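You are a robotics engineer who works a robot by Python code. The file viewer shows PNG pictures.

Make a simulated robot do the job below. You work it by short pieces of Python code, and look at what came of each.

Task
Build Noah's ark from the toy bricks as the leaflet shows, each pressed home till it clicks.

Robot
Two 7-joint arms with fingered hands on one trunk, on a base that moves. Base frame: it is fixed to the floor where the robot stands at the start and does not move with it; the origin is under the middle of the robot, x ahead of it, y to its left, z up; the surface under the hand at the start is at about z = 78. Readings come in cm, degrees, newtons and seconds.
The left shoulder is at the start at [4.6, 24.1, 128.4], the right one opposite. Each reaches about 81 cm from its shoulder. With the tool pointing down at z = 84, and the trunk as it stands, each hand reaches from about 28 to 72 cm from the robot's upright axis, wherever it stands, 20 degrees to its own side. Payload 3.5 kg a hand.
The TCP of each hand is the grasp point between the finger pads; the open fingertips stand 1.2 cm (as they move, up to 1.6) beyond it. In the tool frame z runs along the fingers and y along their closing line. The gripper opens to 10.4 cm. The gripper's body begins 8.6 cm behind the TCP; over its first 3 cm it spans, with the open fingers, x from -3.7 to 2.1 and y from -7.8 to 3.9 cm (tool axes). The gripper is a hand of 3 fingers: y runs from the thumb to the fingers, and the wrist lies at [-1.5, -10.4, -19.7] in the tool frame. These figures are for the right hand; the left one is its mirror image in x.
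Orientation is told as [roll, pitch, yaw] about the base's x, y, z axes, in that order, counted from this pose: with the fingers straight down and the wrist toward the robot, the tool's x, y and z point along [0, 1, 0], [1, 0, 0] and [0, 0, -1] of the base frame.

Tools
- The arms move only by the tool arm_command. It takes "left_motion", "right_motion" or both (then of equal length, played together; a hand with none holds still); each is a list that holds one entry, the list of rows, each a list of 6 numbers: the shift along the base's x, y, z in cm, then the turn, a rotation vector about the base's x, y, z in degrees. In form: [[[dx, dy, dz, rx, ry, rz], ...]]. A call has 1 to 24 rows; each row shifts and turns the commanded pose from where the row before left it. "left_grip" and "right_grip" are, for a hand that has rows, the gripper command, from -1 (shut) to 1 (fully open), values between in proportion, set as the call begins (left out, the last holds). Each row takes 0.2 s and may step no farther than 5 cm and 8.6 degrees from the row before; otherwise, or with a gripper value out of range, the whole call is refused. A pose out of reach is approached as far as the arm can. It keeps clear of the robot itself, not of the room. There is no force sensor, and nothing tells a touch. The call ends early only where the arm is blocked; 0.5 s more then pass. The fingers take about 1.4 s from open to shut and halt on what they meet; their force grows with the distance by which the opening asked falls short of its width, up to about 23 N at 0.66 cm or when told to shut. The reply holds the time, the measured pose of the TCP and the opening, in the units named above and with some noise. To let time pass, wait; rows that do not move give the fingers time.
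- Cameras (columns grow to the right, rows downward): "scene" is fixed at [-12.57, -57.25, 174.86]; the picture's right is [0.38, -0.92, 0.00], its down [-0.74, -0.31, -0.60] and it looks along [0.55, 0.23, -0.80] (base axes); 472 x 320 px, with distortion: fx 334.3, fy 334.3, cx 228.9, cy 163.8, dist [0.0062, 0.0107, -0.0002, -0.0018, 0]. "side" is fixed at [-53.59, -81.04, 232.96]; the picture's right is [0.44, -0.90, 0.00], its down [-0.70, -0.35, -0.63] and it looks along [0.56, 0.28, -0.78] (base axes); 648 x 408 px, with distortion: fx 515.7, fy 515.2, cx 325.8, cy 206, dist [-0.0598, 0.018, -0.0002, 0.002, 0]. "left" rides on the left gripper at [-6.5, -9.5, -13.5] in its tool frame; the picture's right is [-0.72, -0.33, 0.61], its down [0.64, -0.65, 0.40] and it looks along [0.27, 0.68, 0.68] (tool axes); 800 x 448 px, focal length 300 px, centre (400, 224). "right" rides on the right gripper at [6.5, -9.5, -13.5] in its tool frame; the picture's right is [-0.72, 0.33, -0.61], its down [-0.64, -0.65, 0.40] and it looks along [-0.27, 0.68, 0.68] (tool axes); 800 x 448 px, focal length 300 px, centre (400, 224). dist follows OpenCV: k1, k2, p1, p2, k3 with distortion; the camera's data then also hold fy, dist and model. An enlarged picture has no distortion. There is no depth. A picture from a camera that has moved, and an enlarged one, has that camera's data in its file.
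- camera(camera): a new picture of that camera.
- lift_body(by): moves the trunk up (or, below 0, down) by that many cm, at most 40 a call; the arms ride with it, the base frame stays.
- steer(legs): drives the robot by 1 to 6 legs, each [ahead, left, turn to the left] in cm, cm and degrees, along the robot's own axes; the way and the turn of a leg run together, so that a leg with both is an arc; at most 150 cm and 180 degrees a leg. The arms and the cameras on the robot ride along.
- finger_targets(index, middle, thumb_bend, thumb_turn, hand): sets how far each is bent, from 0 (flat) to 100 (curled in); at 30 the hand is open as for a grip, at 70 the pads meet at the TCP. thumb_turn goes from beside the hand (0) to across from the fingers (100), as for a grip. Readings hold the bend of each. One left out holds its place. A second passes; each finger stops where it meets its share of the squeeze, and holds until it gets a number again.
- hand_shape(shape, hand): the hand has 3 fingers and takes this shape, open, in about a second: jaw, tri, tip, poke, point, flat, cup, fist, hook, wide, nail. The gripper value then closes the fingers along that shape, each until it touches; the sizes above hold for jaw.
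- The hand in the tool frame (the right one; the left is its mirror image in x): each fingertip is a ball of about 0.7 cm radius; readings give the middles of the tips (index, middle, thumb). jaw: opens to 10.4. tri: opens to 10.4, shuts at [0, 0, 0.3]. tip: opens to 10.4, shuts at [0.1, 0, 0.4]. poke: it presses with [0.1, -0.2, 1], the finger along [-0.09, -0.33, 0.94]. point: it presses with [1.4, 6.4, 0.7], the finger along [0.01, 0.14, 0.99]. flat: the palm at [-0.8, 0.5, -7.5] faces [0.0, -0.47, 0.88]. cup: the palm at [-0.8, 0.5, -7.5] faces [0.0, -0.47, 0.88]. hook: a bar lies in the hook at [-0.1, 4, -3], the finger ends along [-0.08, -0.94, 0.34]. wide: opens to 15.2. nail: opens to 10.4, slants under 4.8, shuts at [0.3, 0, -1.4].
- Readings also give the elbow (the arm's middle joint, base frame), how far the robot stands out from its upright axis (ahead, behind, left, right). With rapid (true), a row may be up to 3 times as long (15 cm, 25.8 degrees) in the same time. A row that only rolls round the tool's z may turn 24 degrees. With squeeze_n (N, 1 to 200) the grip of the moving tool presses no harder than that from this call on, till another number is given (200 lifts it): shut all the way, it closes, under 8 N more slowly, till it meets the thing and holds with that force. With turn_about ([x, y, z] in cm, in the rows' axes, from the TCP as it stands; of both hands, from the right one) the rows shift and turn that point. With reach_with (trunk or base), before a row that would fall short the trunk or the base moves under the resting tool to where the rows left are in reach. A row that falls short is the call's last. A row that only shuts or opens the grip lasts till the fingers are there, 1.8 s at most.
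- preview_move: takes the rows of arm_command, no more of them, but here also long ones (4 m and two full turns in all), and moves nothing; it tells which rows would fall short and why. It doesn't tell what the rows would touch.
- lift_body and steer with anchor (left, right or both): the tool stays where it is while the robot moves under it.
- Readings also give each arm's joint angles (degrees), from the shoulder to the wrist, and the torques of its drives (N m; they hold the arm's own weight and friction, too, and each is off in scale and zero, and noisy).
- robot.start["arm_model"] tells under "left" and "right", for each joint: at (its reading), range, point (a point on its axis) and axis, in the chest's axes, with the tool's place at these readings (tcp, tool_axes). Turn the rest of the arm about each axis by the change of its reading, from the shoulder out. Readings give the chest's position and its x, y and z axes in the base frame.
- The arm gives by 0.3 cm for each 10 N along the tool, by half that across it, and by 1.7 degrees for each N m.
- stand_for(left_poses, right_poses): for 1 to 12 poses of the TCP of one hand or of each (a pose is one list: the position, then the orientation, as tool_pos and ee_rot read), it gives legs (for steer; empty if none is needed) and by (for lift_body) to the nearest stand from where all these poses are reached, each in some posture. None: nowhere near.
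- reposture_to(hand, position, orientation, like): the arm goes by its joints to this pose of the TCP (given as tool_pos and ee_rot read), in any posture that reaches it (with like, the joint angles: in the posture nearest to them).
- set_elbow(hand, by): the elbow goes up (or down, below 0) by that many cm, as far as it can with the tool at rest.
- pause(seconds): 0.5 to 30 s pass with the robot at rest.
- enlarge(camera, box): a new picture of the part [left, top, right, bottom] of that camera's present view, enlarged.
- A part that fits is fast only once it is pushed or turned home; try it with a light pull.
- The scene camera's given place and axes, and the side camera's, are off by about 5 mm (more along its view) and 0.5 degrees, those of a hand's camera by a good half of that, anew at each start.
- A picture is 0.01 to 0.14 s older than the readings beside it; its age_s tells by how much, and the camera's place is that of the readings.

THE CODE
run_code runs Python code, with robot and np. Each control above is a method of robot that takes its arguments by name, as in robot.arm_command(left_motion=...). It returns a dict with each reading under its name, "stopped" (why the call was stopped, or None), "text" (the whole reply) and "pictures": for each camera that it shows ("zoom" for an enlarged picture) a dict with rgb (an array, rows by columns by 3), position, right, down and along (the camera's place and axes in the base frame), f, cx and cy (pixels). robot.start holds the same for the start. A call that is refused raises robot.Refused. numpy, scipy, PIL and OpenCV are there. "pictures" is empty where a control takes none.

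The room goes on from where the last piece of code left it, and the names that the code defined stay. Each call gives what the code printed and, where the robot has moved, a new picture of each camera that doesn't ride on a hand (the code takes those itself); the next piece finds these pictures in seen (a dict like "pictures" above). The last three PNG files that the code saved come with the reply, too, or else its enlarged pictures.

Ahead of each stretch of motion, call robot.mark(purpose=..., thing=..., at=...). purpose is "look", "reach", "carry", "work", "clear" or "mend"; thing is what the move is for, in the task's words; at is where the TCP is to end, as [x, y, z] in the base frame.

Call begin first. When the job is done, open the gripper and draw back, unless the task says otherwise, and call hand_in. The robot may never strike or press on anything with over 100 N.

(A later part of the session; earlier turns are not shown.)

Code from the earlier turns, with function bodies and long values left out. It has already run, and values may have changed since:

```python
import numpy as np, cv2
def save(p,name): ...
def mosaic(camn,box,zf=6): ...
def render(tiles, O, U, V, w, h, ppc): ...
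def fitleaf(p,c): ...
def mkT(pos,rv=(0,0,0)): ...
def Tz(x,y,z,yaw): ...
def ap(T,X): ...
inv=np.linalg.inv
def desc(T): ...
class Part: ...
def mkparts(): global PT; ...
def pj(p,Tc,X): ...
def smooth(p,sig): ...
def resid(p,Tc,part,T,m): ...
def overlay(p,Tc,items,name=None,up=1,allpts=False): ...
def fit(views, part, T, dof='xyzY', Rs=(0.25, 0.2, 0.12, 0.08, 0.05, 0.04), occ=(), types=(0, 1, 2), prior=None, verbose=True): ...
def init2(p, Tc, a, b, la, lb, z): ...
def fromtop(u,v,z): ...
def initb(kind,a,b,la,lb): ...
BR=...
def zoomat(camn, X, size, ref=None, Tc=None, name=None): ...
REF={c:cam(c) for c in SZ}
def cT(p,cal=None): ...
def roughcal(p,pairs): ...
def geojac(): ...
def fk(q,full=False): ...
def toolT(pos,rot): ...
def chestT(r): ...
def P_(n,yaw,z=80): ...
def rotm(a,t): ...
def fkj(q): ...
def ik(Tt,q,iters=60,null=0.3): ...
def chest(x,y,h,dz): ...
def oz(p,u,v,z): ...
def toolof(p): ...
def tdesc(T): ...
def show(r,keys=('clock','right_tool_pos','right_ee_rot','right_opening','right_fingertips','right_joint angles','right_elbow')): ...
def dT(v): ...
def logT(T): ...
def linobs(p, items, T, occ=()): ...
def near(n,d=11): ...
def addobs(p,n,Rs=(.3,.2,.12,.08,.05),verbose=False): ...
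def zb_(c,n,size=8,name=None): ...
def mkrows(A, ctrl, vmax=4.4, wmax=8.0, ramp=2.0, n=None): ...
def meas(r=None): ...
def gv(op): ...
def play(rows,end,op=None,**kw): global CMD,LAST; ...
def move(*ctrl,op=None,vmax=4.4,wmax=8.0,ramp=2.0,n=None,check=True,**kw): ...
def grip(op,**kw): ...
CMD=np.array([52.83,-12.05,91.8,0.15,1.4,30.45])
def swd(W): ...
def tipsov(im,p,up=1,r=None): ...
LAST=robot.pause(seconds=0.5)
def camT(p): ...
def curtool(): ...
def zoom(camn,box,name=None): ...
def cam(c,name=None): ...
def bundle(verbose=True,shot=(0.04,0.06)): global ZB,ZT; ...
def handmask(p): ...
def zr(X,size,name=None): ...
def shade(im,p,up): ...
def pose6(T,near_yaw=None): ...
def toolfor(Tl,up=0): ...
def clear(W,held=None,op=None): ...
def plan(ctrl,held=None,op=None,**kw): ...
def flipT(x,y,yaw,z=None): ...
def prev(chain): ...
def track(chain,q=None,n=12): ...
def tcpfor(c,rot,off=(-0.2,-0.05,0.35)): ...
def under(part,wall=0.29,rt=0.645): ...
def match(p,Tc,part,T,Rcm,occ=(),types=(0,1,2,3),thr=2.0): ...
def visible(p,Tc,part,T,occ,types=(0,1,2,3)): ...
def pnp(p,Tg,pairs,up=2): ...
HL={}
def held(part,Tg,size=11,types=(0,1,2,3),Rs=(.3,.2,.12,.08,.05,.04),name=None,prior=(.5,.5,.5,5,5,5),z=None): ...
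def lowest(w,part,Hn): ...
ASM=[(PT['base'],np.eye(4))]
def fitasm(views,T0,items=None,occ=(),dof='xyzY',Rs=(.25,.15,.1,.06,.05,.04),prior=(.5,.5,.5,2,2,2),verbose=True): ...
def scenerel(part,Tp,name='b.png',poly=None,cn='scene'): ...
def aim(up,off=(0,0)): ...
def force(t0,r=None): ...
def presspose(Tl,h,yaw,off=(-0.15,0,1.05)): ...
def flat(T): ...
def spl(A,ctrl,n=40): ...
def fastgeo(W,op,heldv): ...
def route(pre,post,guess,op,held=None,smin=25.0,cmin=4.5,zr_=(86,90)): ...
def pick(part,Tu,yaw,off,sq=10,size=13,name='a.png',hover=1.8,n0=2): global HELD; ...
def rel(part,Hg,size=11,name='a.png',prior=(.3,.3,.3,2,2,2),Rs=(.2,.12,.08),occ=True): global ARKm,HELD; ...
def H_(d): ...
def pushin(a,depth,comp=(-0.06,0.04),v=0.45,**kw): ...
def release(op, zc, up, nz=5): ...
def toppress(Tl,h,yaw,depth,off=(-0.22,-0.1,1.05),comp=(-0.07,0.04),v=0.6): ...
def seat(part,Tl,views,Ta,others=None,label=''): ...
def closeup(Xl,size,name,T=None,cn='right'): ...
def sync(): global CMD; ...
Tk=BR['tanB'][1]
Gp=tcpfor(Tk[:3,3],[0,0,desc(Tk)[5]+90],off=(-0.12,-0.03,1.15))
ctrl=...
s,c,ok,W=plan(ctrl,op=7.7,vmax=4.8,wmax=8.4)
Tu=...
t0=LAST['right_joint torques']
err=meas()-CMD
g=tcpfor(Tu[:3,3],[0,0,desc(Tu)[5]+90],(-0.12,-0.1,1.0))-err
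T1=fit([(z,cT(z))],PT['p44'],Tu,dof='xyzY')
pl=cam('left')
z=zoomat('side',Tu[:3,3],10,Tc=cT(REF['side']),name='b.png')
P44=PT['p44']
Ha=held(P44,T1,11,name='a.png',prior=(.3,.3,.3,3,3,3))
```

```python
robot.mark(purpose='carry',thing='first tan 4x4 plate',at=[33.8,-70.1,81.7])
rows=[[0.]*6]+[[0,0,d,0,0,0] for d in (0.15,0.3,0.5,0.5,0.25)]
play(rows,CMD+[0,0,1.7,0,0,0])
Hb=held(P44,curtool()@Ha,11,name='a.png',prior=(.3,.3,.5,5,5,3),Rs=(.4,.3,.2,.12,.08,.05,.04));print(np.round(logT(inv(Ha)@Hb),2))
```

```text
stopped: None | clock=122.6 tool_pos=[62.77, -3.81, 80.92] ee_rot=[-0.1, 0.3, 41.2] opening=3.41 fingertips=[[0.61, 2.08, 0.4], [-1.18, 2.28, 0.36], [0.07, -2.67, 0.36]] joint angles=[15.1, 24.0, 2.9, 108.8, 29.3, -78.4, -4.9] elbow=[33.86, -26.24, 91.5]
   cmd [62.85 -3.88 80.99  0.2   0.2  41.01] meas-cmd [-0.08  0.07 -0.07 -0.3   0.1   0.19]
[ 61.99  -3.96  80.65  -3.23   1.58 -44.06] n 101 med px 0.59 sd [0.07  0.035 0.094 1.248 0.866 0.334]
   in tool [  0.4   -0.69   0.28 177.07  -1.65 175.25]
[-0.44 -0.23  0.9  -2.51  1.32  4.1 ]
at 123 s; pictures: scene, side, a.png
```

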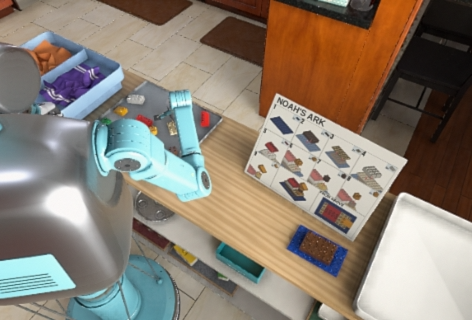

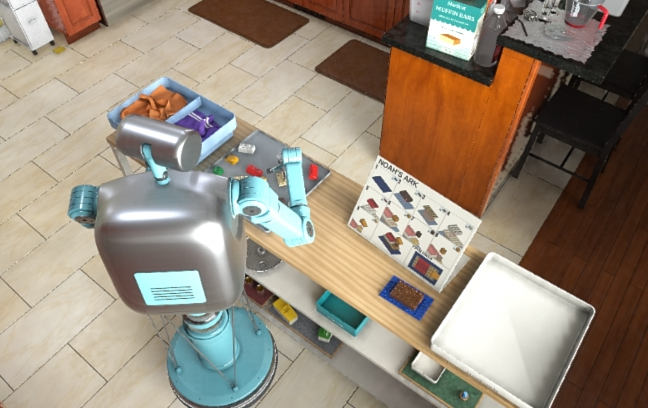

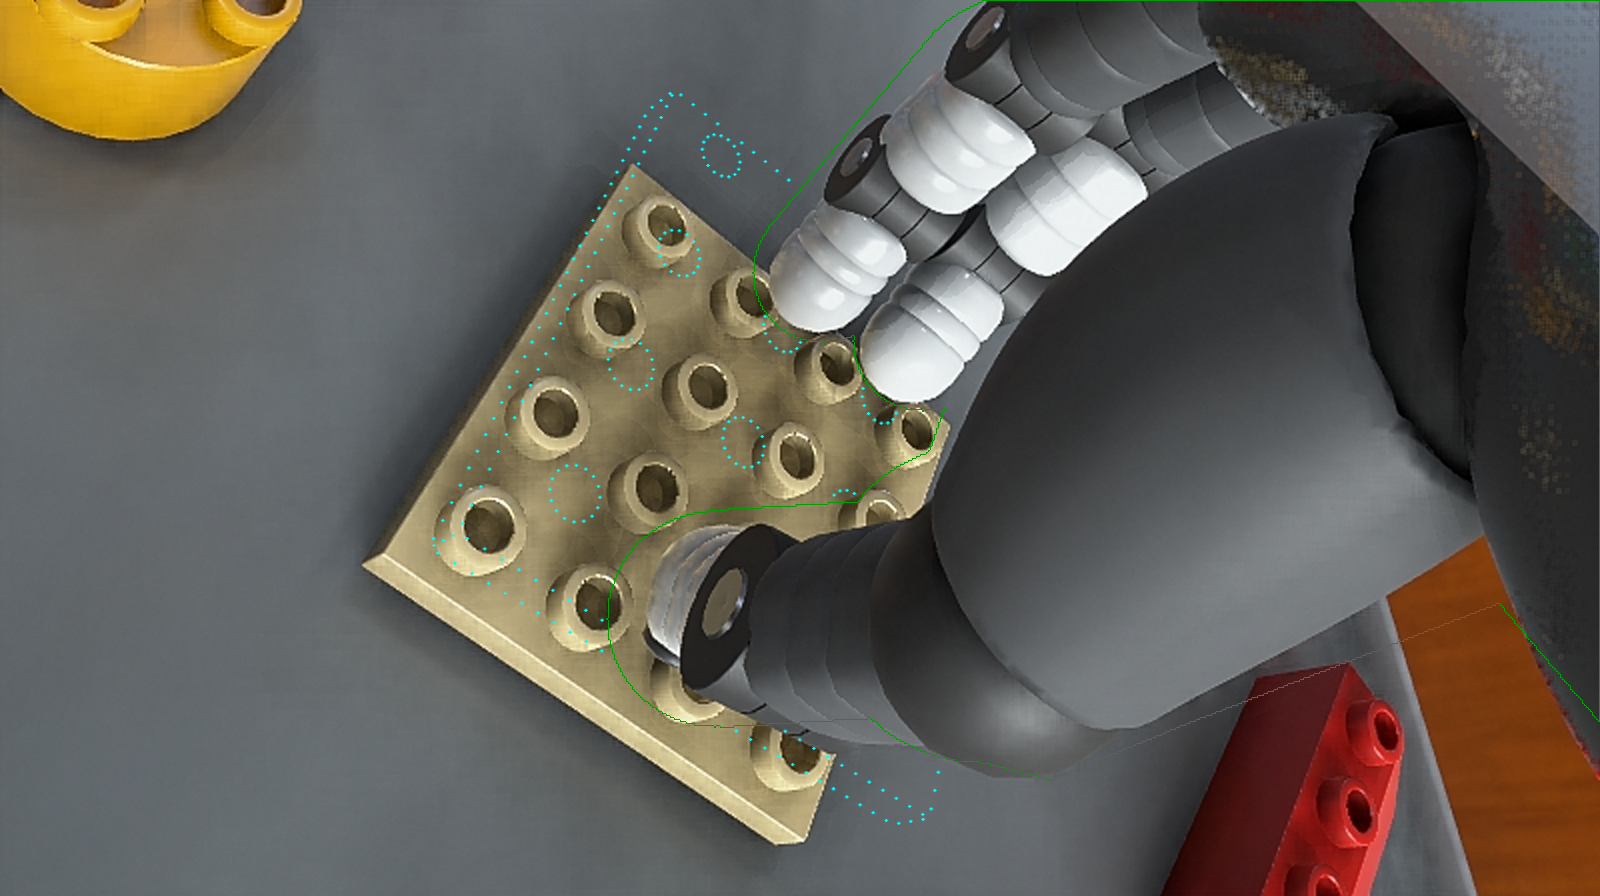

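```python
robot.mark(purpose='mend',thing='first tan 4x4 plate',at=[62.7,-3.9,79.4])
grip(7.3,squeeze_n=200)
cam('right');z=zr(ap(T1,[0,0,1]),11);Tu=fit([(z,cT(z))],P44,Tz(62.6,-4.1,78.35,-48),dof='xyzY',Rs=(.4,.3,.2,.12,.08,.05,.04));print('in tool',desc(inv(curtool())@Tu));save(tipsov(overlay(z,cT(z),[(P44,Tu)],None,2),z,2),'a.png')
z=zoom('right',[300,310,434,400]);save(cv2.resize(z['rgb'],None,fx=2,fy=2,interpolation=cv2.INTER_CUBIC),'b.png')
z=zoom('left',[330,170,464,250]);z2=zoom('left',[390,340,524,430]);save(np.vstack([z['rgb'],z2['rgb']]),'c.png')
```

```text
stopped: None | clock=123.8 tool_pos=[62.78, -3.82, 80.91] ee_rot=[-0.1, 0.3, 41.2] opening=7.26 fingertips=[[0.57, 4.31, 0.4], [-1.05, 4.26, 0.36], [0.0, -4.4, 0.31]] joint angles=[15.1, 24.0, 2.9, 108.7, 29.3, -78.4, -4.9] elbow=[33.86, -26.24, 91.5]
   cmd [62.85 -3.88 80.99  0.2   0.2  41.01] meas-cmd [-0.07  0.06 -0.08 -0.3   0.1   0.19]
[ 62.35  -4.09  78.33   0.     0.   -48.37] n 319 med px 0.38 sd [0.013 0.005 0.02  0.094]
in tool [   0.08   -0.49    2.58 -179.7    -0.1   179.57]
at 124 s; pictures: scene, side, a.png, b.png, c.png
```

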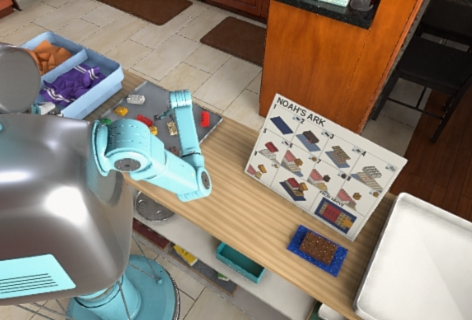

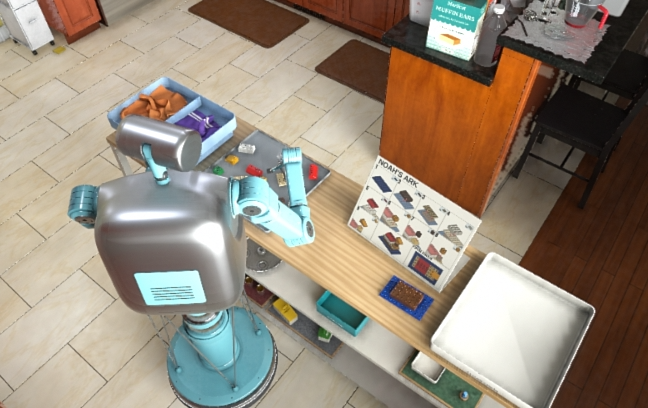

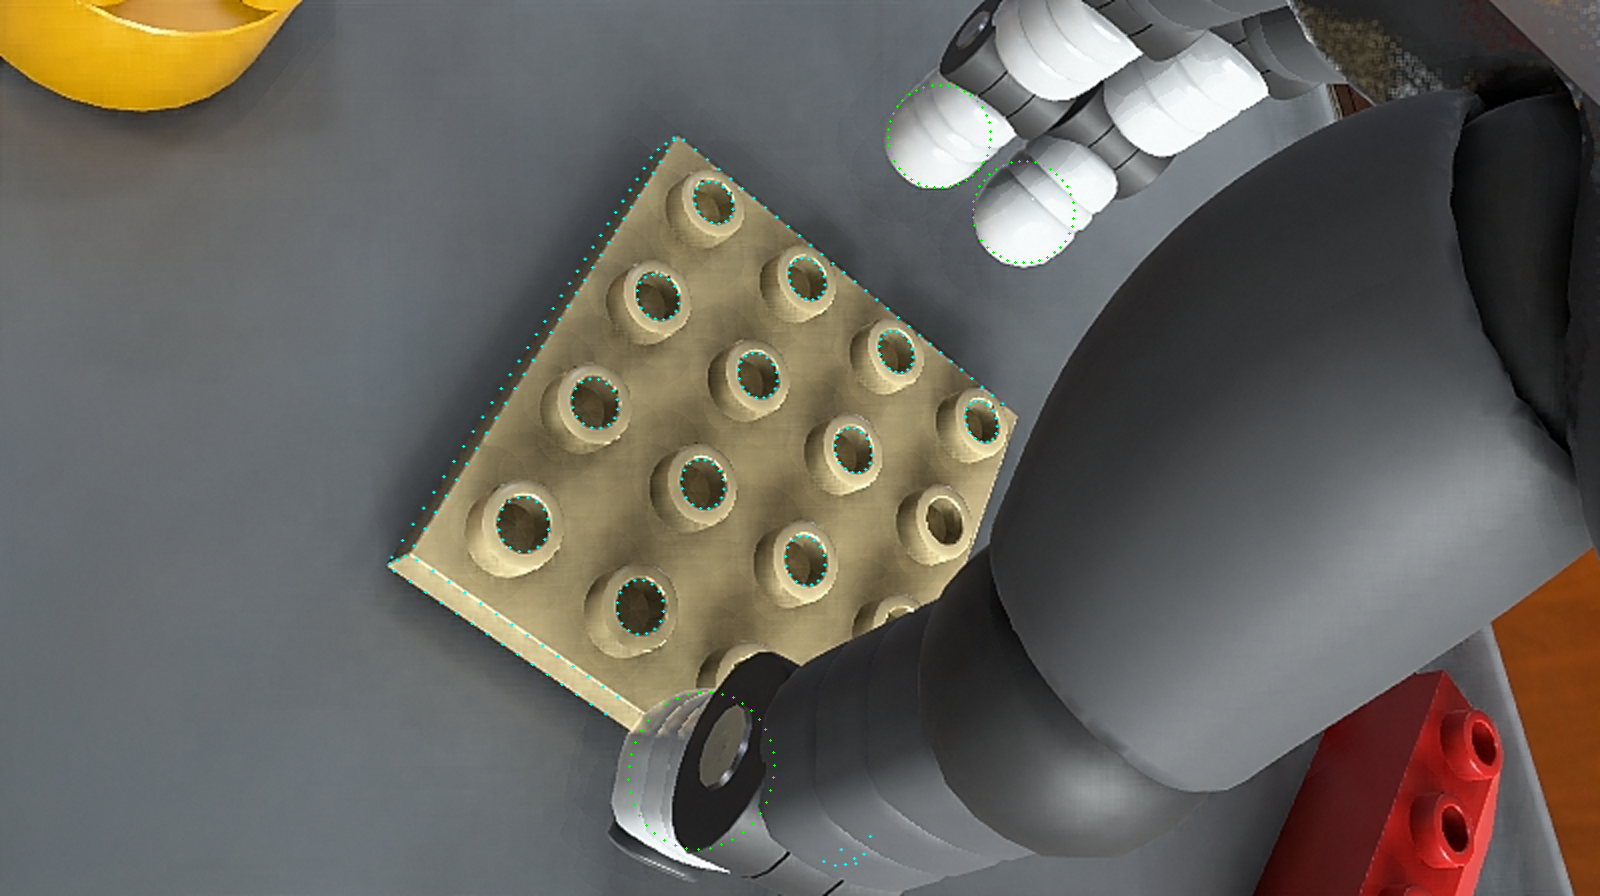

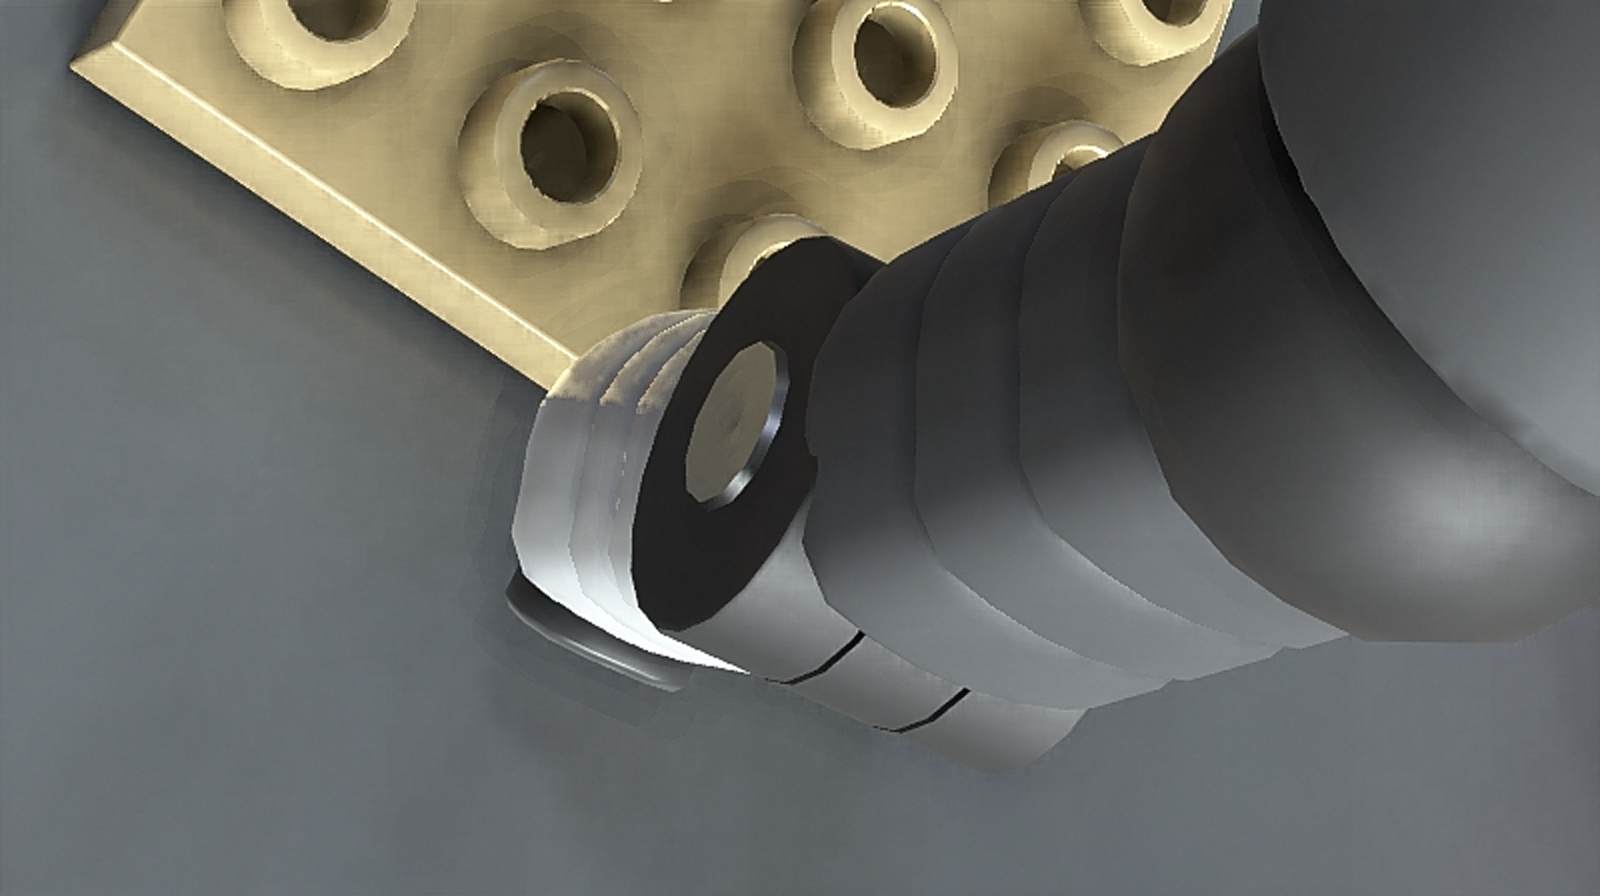

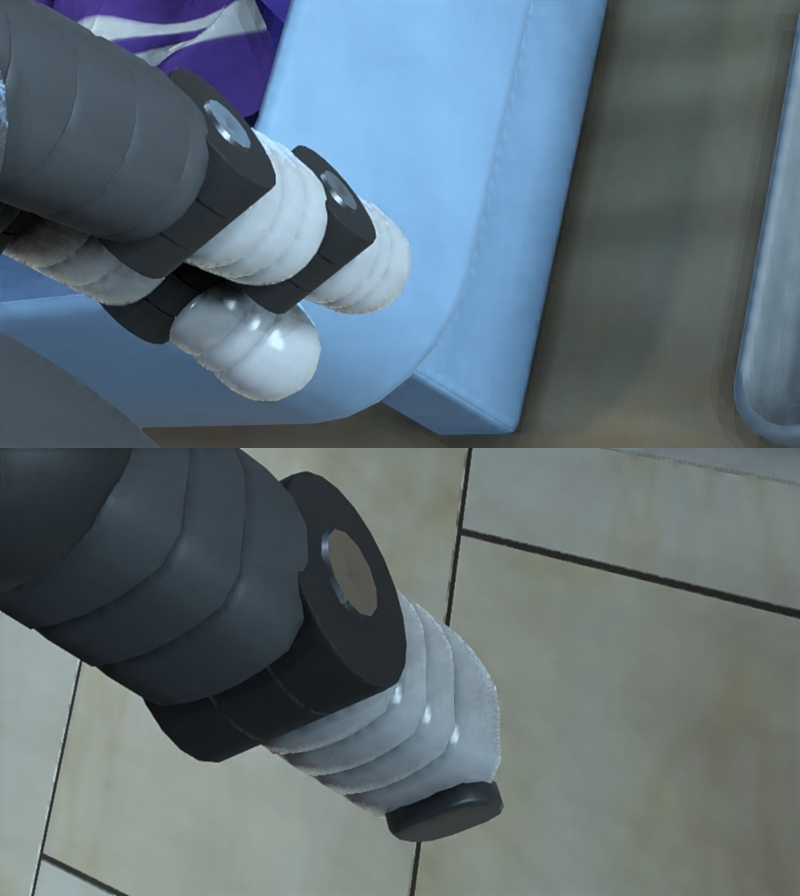

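```python
t0=LAST['right_joint torques'];err=meas()-CMD
g=tcpfor(Tu[:3,3],[0,0,desc(Tu)[5]+90],(-0.12,0.0,1.15))-err
move(g+[0,0,1.0,0,0,0],g,vmax=0.7)
rows=[[0,0,d,0,0,0] for d in (-0.1,-0.25,-0.25,-0.15,-0.02,-0.01)]
play(rows,CMD+[0,0,-0.78,0,0,0],0,squeeze_n=10);print(force(t0))
Ha=held(P44,Tu,11,name='a.png',prior=(.3,.3,.3,3,3,3));print(LAST['right_bend'])
```

```text
stopped: None | clock=124.9 tool_pos=[62.34, -4.03, 79.58] ee_rot=[0.3, -0.4, 41.7] opening=7.27 fingertips=[[0.57, 4.31, 0.4], [-1.05, 4.26, 0.36], [0.0, -4.4, 0.31]] joint angles=[12.9, 23.7, 3.3, 108.2, 29.8, -75.3, -6.2] elbow=[33.08, -26.77, 91.08]
   cmd [62.34 -4.06 79.56  0.3  -0.1  41.44] meas-cmd [-0.    0.03  0.02 -0.   -0.3   0.26]
stopped: None | clock=126.6 tool_pos=[62.41, -3.9, 79.56] ee_rot=[0.3, -0.5, 41.7] opening=5.75 fingertips=[[0.57, 3.11, 0.35], [-1.16, 3.19, 0.24], [-0.16, -4.18, 0.37]] joint angles=[13.1, 23.7, 3.0, 107.6, 29.7, -75.0, -6.3] elbow=[33.11, -26.58, 91.17]
   cmd [62.34 -4.06 78.78  0.3  -0.1  41.44] meas-cmd [ 0.07  0.16  0.78 -0.   -0.4   0.26]
(array([  0.9,  -0.5, -13.5]), -13.1)
[ 62.06  -4.35  78.42  -0.21   0.14 -47.46] n 256 med px 0.36 sd [0.025 0.01  0.033 0.313 0.315 0.128]
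   in tool [ -0.11  -0.58   1.14 179.29   0.15 179.16]
[52.0, 51.0, 45.0, 100.0]
at 127 s; pictures: scene, side, a.png
```

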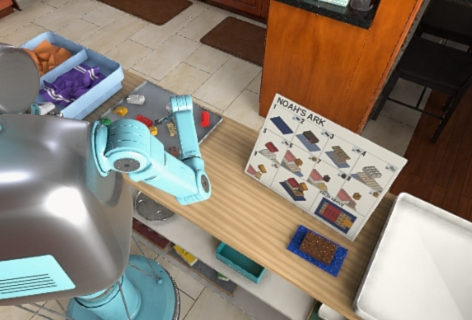

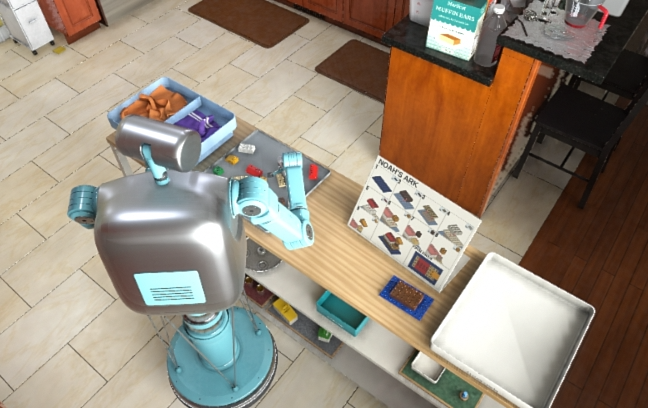

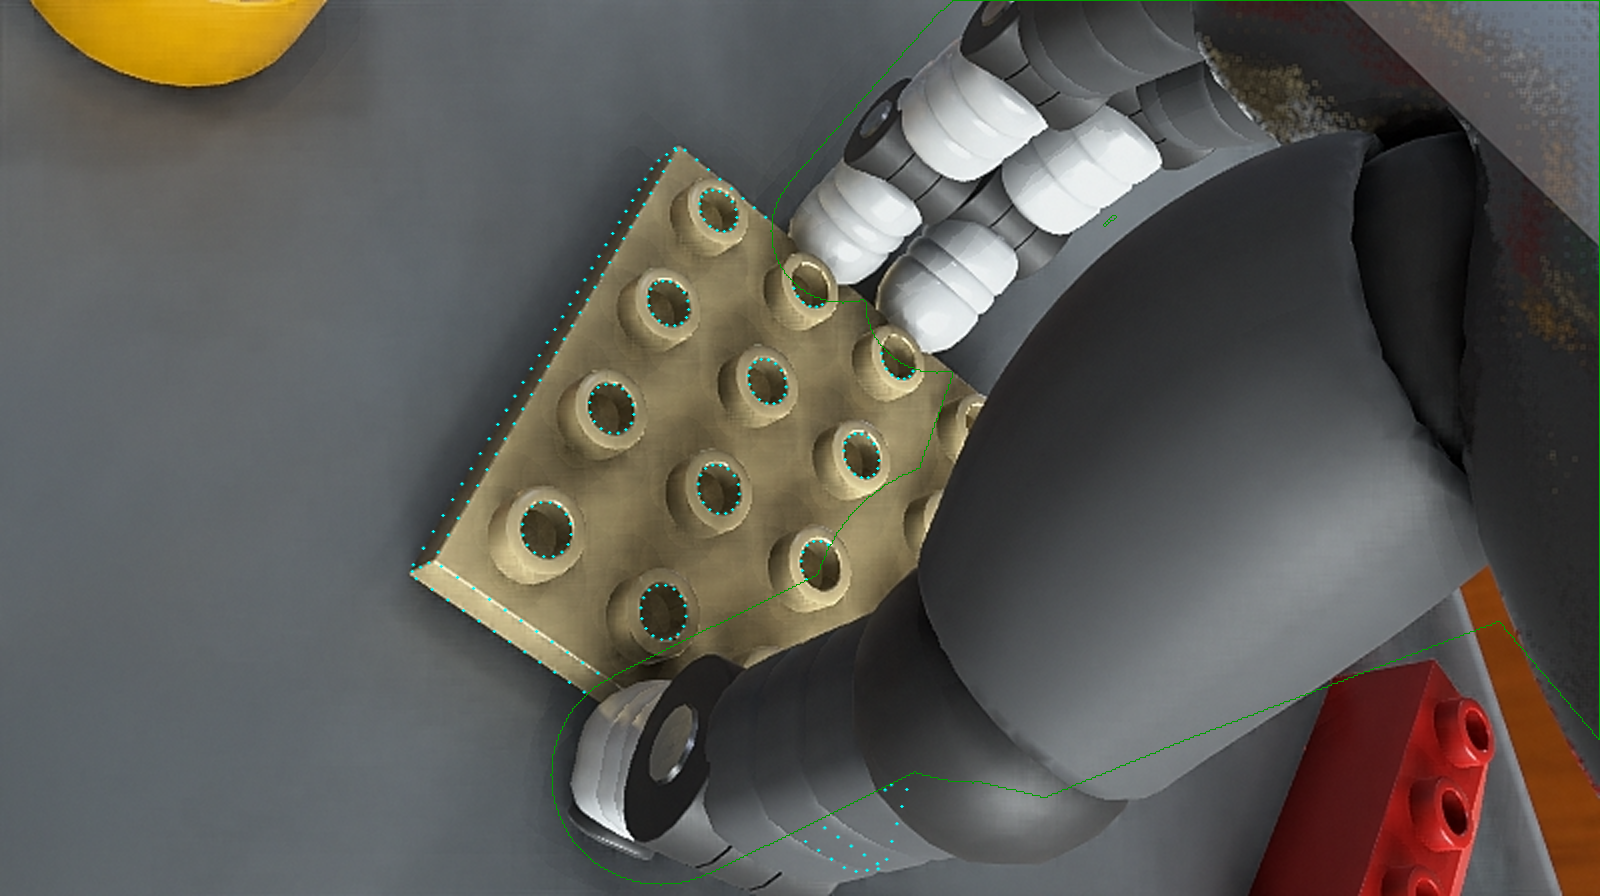

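```python
zq=HL['z']
def intool(p,u,v,x):
    Tc=inv(p['tool'])@cT(p);d=Tc[:3,:3]@np.array([(u-p['cx'])/p['f'],(v-p['cy'])/p['f'],1]);return np.round(Tc[:3,3]+d*(x-Tc[0,3])/d[0],2)
print('index DIP',intool(zq,875/2,120/2,1.35),'thumb IP',intool(zq,673/2,742/2,0.85))
rows=[[0,0,d,0,0,0] for d in (0.3,0.4,0.4,0.4,0.25)]
play(rows,CMD+[0,0,1.75,0,0,0])
Hb=held(P44,curtool()@Ha,11,name='a.png',prior=(.3,.3,.5,5,5,3),Rs=(.4,.3,.2,.12,.08,.05,.04));print(np.round(logT(inv(Ha)@Hb),2))
```

```text
index DIP [ 1.35  3.94 -0.83] thumb IP [ 0.85 -4.79 -1.77]
stopped: None | clock=128.2 tool_pos=[62.31, -4.2, 80.46] ee_rot=[0.3, -0.4, 41.7] opening=4.02 fingertips=[[0.56, 2.22, 0.28], [-1.07, 2.64, 0.43], [-0.04, -2.99, 0.26]] joint angles=[13.5, 23.3, 4.0, 109.3, 29.6, -77.3, -6.3] elbow=[33.25, -26.22, 90.84]
   cmd [62.34 -4.06 80.53  0.3  -0.1  41.44] meas-cmd [-0.03 -0.14 -0.07 -0.   -0.3   0.26]
[ 61.18  -4.87  80.05 -12.86  -7.22 -47.78] n 132 med px 0.62 sd [0.042 0.017 0.069 0.401 0.458 0.181]
   in tool [  0.26  -1.29   0.4  166.74   7.52 179.43]
[ -0.37  -0.72   0.73 -12.55  -7.29  -1.16]
at 128 s; pictures: scene, side, a.png
```

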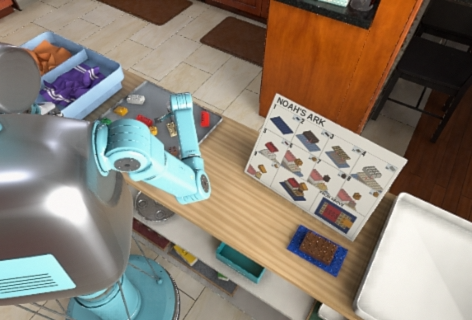

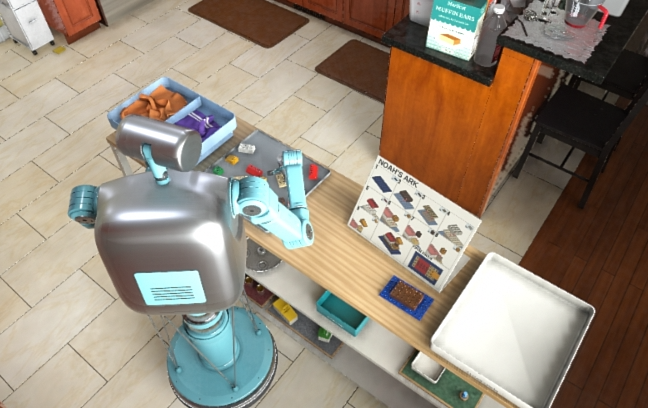

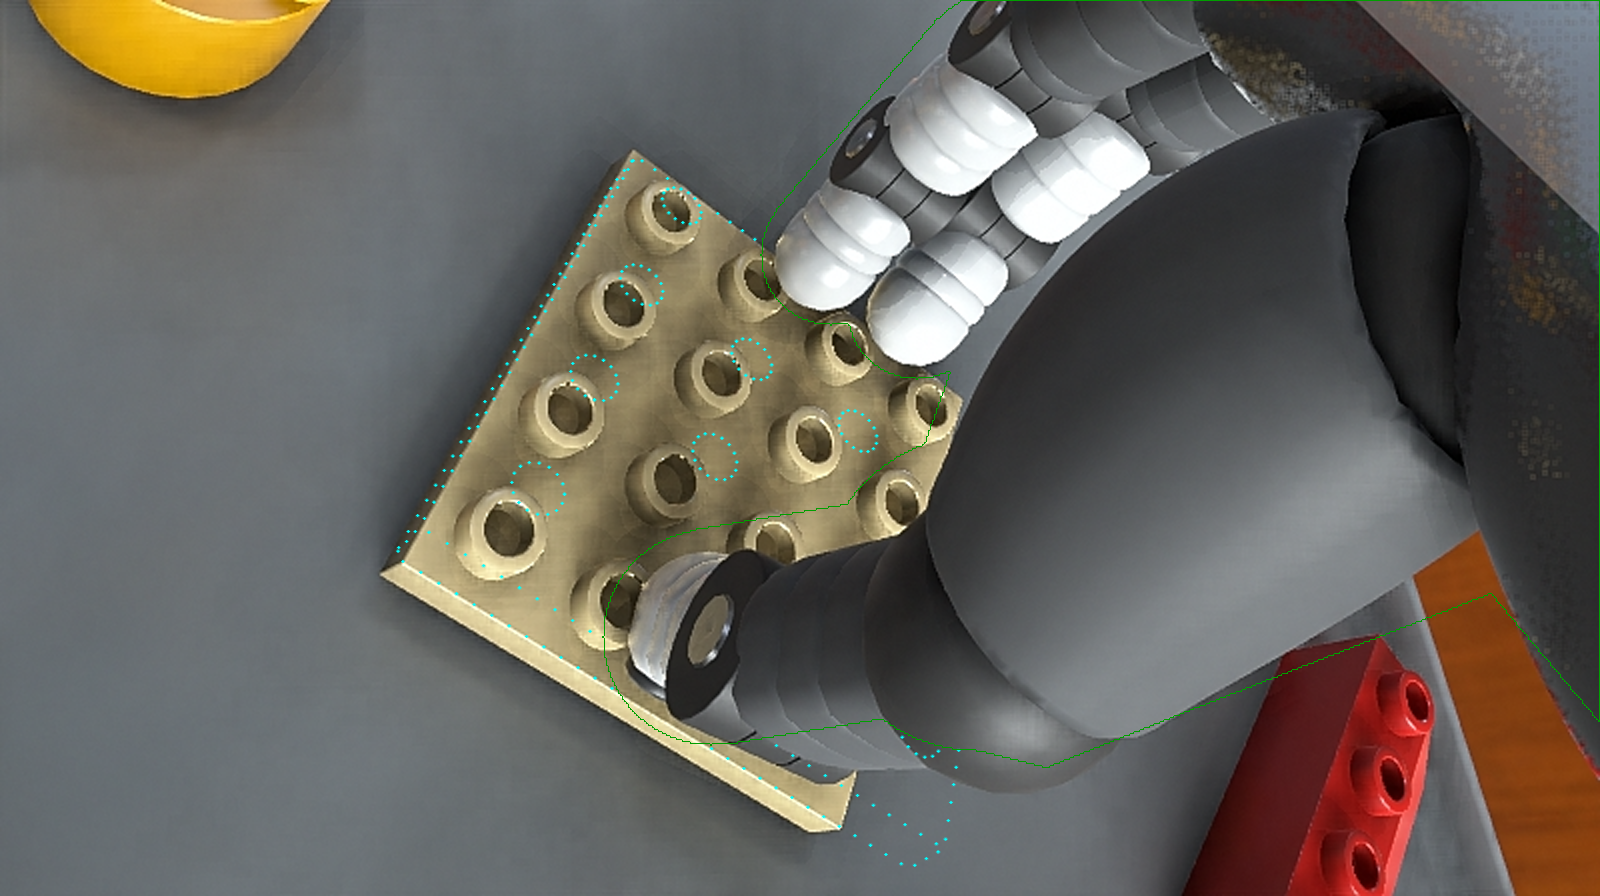

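```python
grip(6.9,squeeze_n=200)
cam('right','r.png');z=zr([62,-4.4,79.3],11);Tu=fit([(z,cT(z))],P44,Tz(62.1,-4.4,78.35,-49),dof='xyzY',Rs=(.5,.4,.3,.2,.12,.08,.05,.04));print('in tool',desc(inv(curtool())@Tu));save(tipsov(overlay(z,cT(z),[(P44,Tu)],None,2),z,2),'a.png')
za=zoomat('left',[43,26,79],6,Tc=cT(cam('left')));zb2=zoomat('scene',[38,-12,79],6,Tc=cT(REF['scene']));zc=zoomat('side',[74,-18,79],6,Tc=cT(REF['side']))
zd=zoomat('right',[79,15,79],8,Tc=cT(REF['right']))
save(np.vstack([np.hstack([za['rgb'],zd['rgb']]),np.hstack([cv2.resize(zb2['rgb'],(800,540)),cv2.resize(zc['rgb'],(800,540))])]),'b.png')
```

```text
stopped: None | clock=129.1 tool_pos=[62.33, -4.2, 80.45] ee_rot=[0.3, -0.4, 41.7] opening=6.7 fingertips=[[0.6, 4.17, 0.41], [-1.09, 4.08, 0.44], [0.02, -4.18, 0.37]] joint angles=[13.5, 23.3, 4.0, 109.3, 29.6, -77.3, -6.3] elbow=[32.99, -26.48, 90.75]
   cmd [62.34 -4.06 80.53  0.3  -0.1  41.44] meas-cmd [-0.01 -0.14 -0.08 -0.   -0.3   0.26]
[ 61.91  -4.49  78.37   0.     0.   -44.82] n 308 med px 0.32 sd [0.013 0.005 0.019 0.089]
in tool [  0.05  -0.52   2.08 179.58   0.28 176.52]
at 129 s; pictures: scene, side, r.png, a.png, b.png
```

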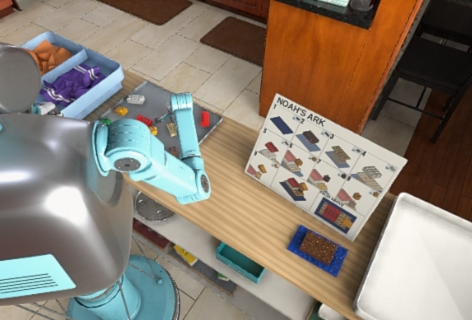

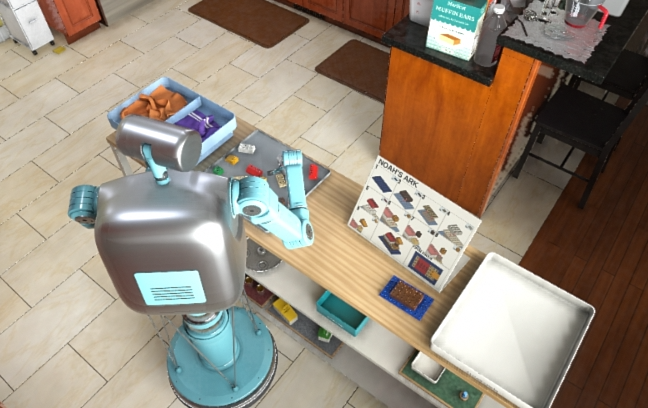

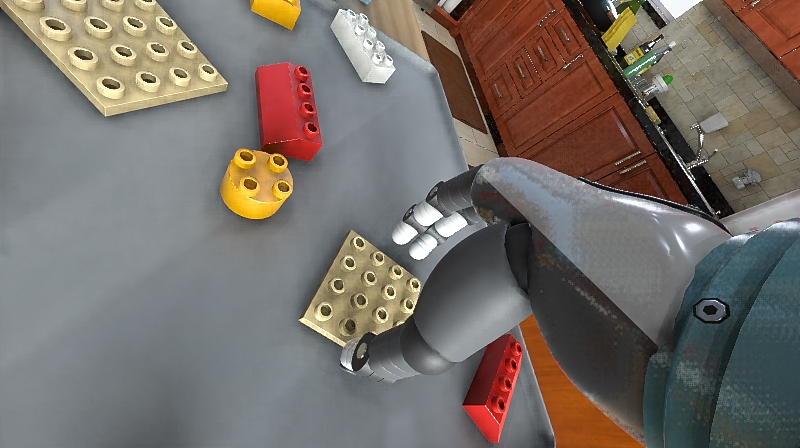

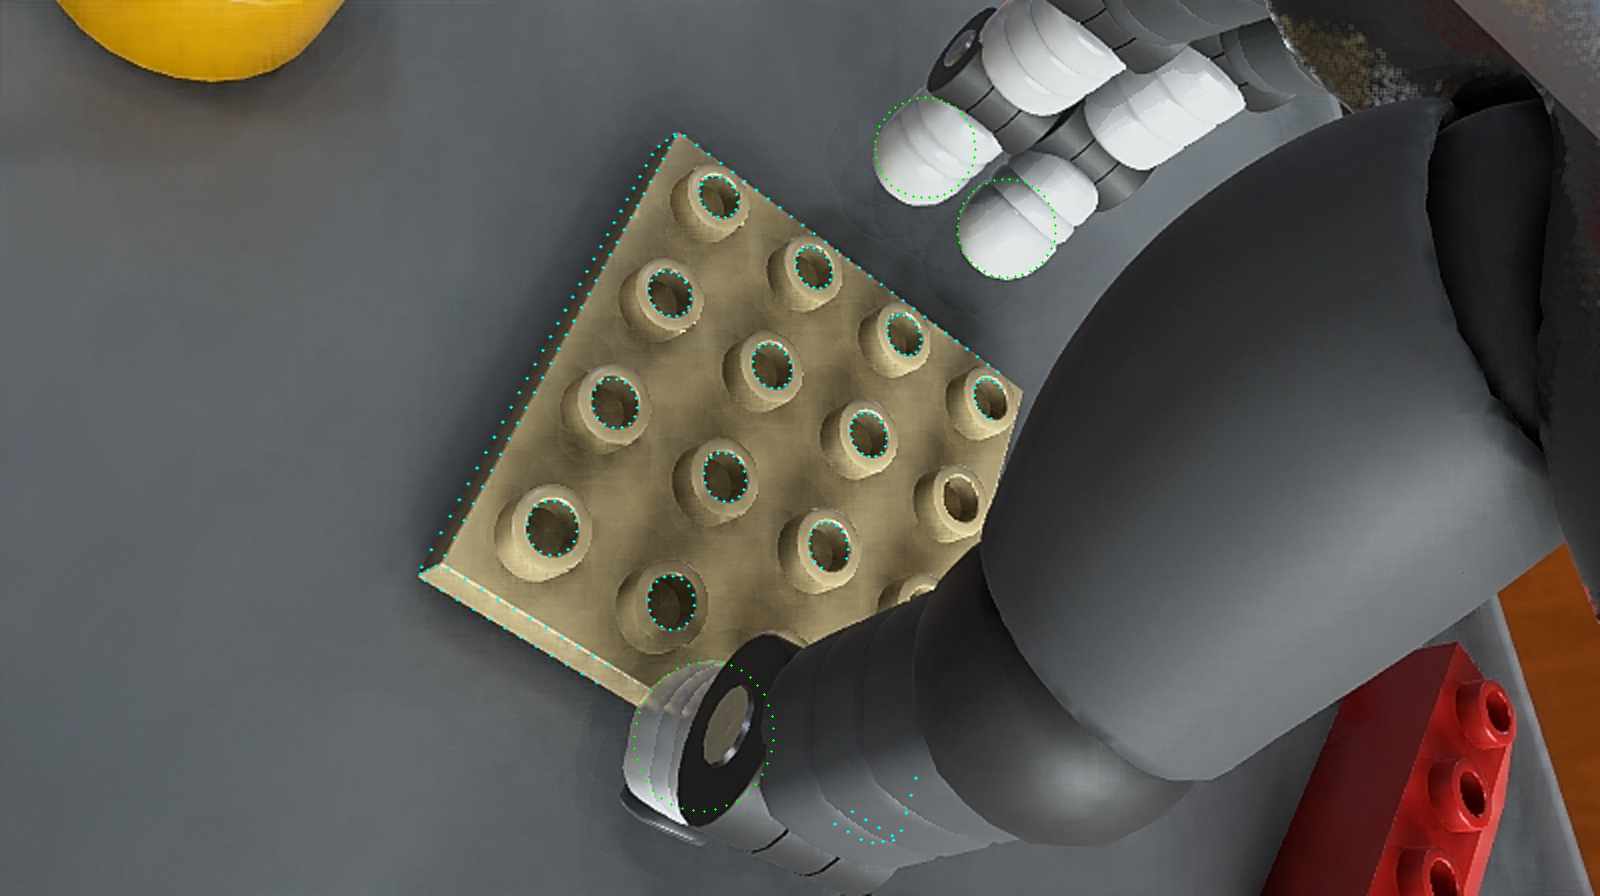

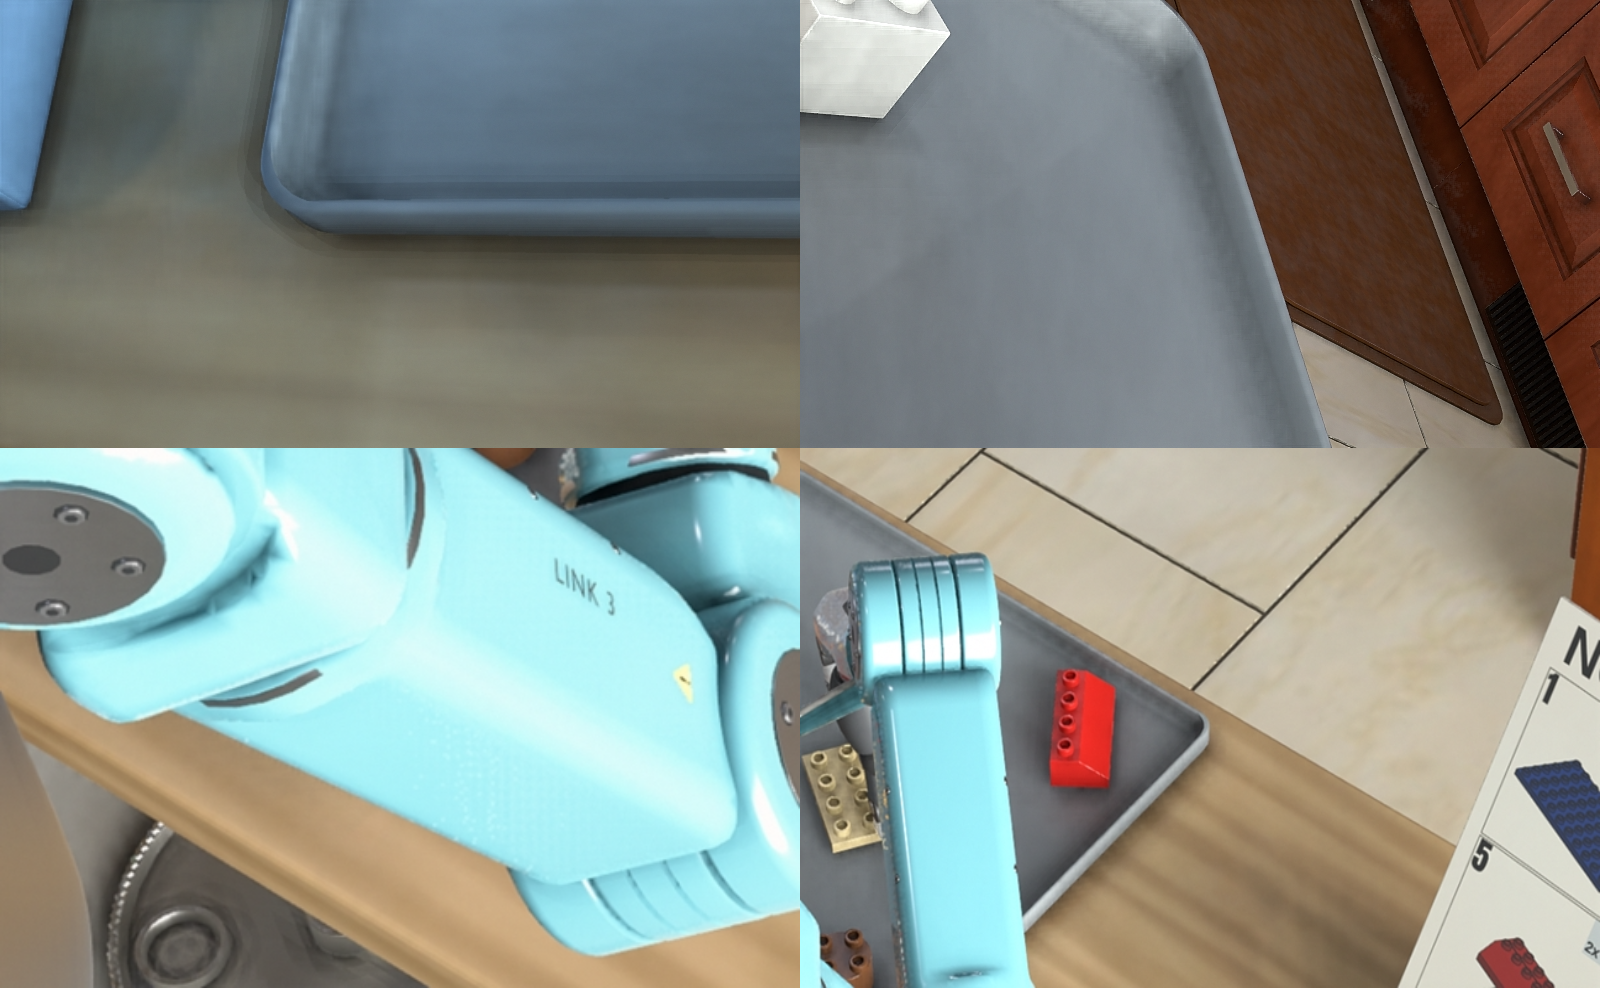

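```python
import inspect
p=cam('right','a.png');s=cam('scene');sd_=cam('side')
z=zoomat('scene',[58,3,79],34,Tc=cT(REF['scene']));save(cv2.resize(z['rgb'],None,fx=2,fy=2,interpolation=cv2.INTER_CUBIC),'b.png')
z=zr(ap(Tu,[0,0,0.6]),12);save(tipsov(cv2.resize(z['rgb'],None,fx=1.5,fy=1.5,interpolation=cv2.INTER_CUBIC),z,1.5),'c.png')
print({k:(v[0].kind if hasattr(v[0],'kind') else v[0],desc(v[1])) if isinstance(v,(tuple,list)) else desc(v) for k,v in BR.items()})
for k,q in PT.items(): print(k,q.kind,q.h,q.V.min(0),q.V.max(0))
```

```text
{'tanA': ('p44', array([ 52.03,  11.36,  78.34,   0.  ,   0.  , -59.64])), 'tanB': ('p44', array([ 62.7 ,  -3.97,  78.34,   0.  ,   0.  , -48.9 ])), 'whiteA': ('b24', array([  44.22,    1.83,   78.34,    0.  ,    0.  , -163.22])), 'whiteB': ('b24', array([ 69.29,  18.56,  78.34,   0.  ,   0.  , -74.98])), 'redA': ('s42', array([ 59.59,   8.93,  78.34,   0.  ,   0.  , -97.49])), 'redB': ('s42', array([ 70.23, -12.71,  78.34,   0.  ,   0.  ,  24.27])), 'y22': ('b22', array([  43.43,   -5.04,   78.34,    0.  ,    0.  , -116.82])), 'yround': ('r22', array([ 56.58,   3.06,  78.34,   0.  ,   0.  , -93.86])), 'yslope': ('s23', array([ 61.28,  20.97,  78.34,   0.  ,   0.  , 172.43])), 'red24': ('b24', array([  44.26,    9.22,   78.34,    0.  ,    0.  , -102.93])), 'green': ('b22', array([  53.16,   22.06,   78.34,    0.  ,    0.  , -100.57])), 'bround': ('r22', array([ 50.52,  -8.93,  78.34,   0.  ,   0.  , -51.38])), 'base': ('base', array([  34.39,  -67.04,   77.92,    0.  ,    0.  , -100.6 ]))}
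base box 0.61 [-7.973 -4.773  0.   ] [7.973 4.773 0.61 ]
b26 box 1.89 [-4.773 -1.573  0.   ] [4.773 1.573 1.89 ]
p44 box 0.61 [-3.173 -3.173  0.   ] [3.173 3.173 0.61 ]
b24 box 1.89 [-3.173 -1.573  0.   ] [3.173 1.573 1.89 ]
s42 slope 1.89 [-3.173 -1.573  0.   ] [3.173 1.573 1.89 ]
b22 box 1.89 [-1.573 -1.573  0.   ] [1.573 1.573 1.89 ]
r22 round 1.89 [-1.573 -1.573  0.   ] [1.573 1.573 1.89 ]
s23 slope 1.89 [-1.573 -2.373  0.   ] [1.573 2.373 1.89 ]
at 129 s; pictures: a.png, b.png, c.png
```

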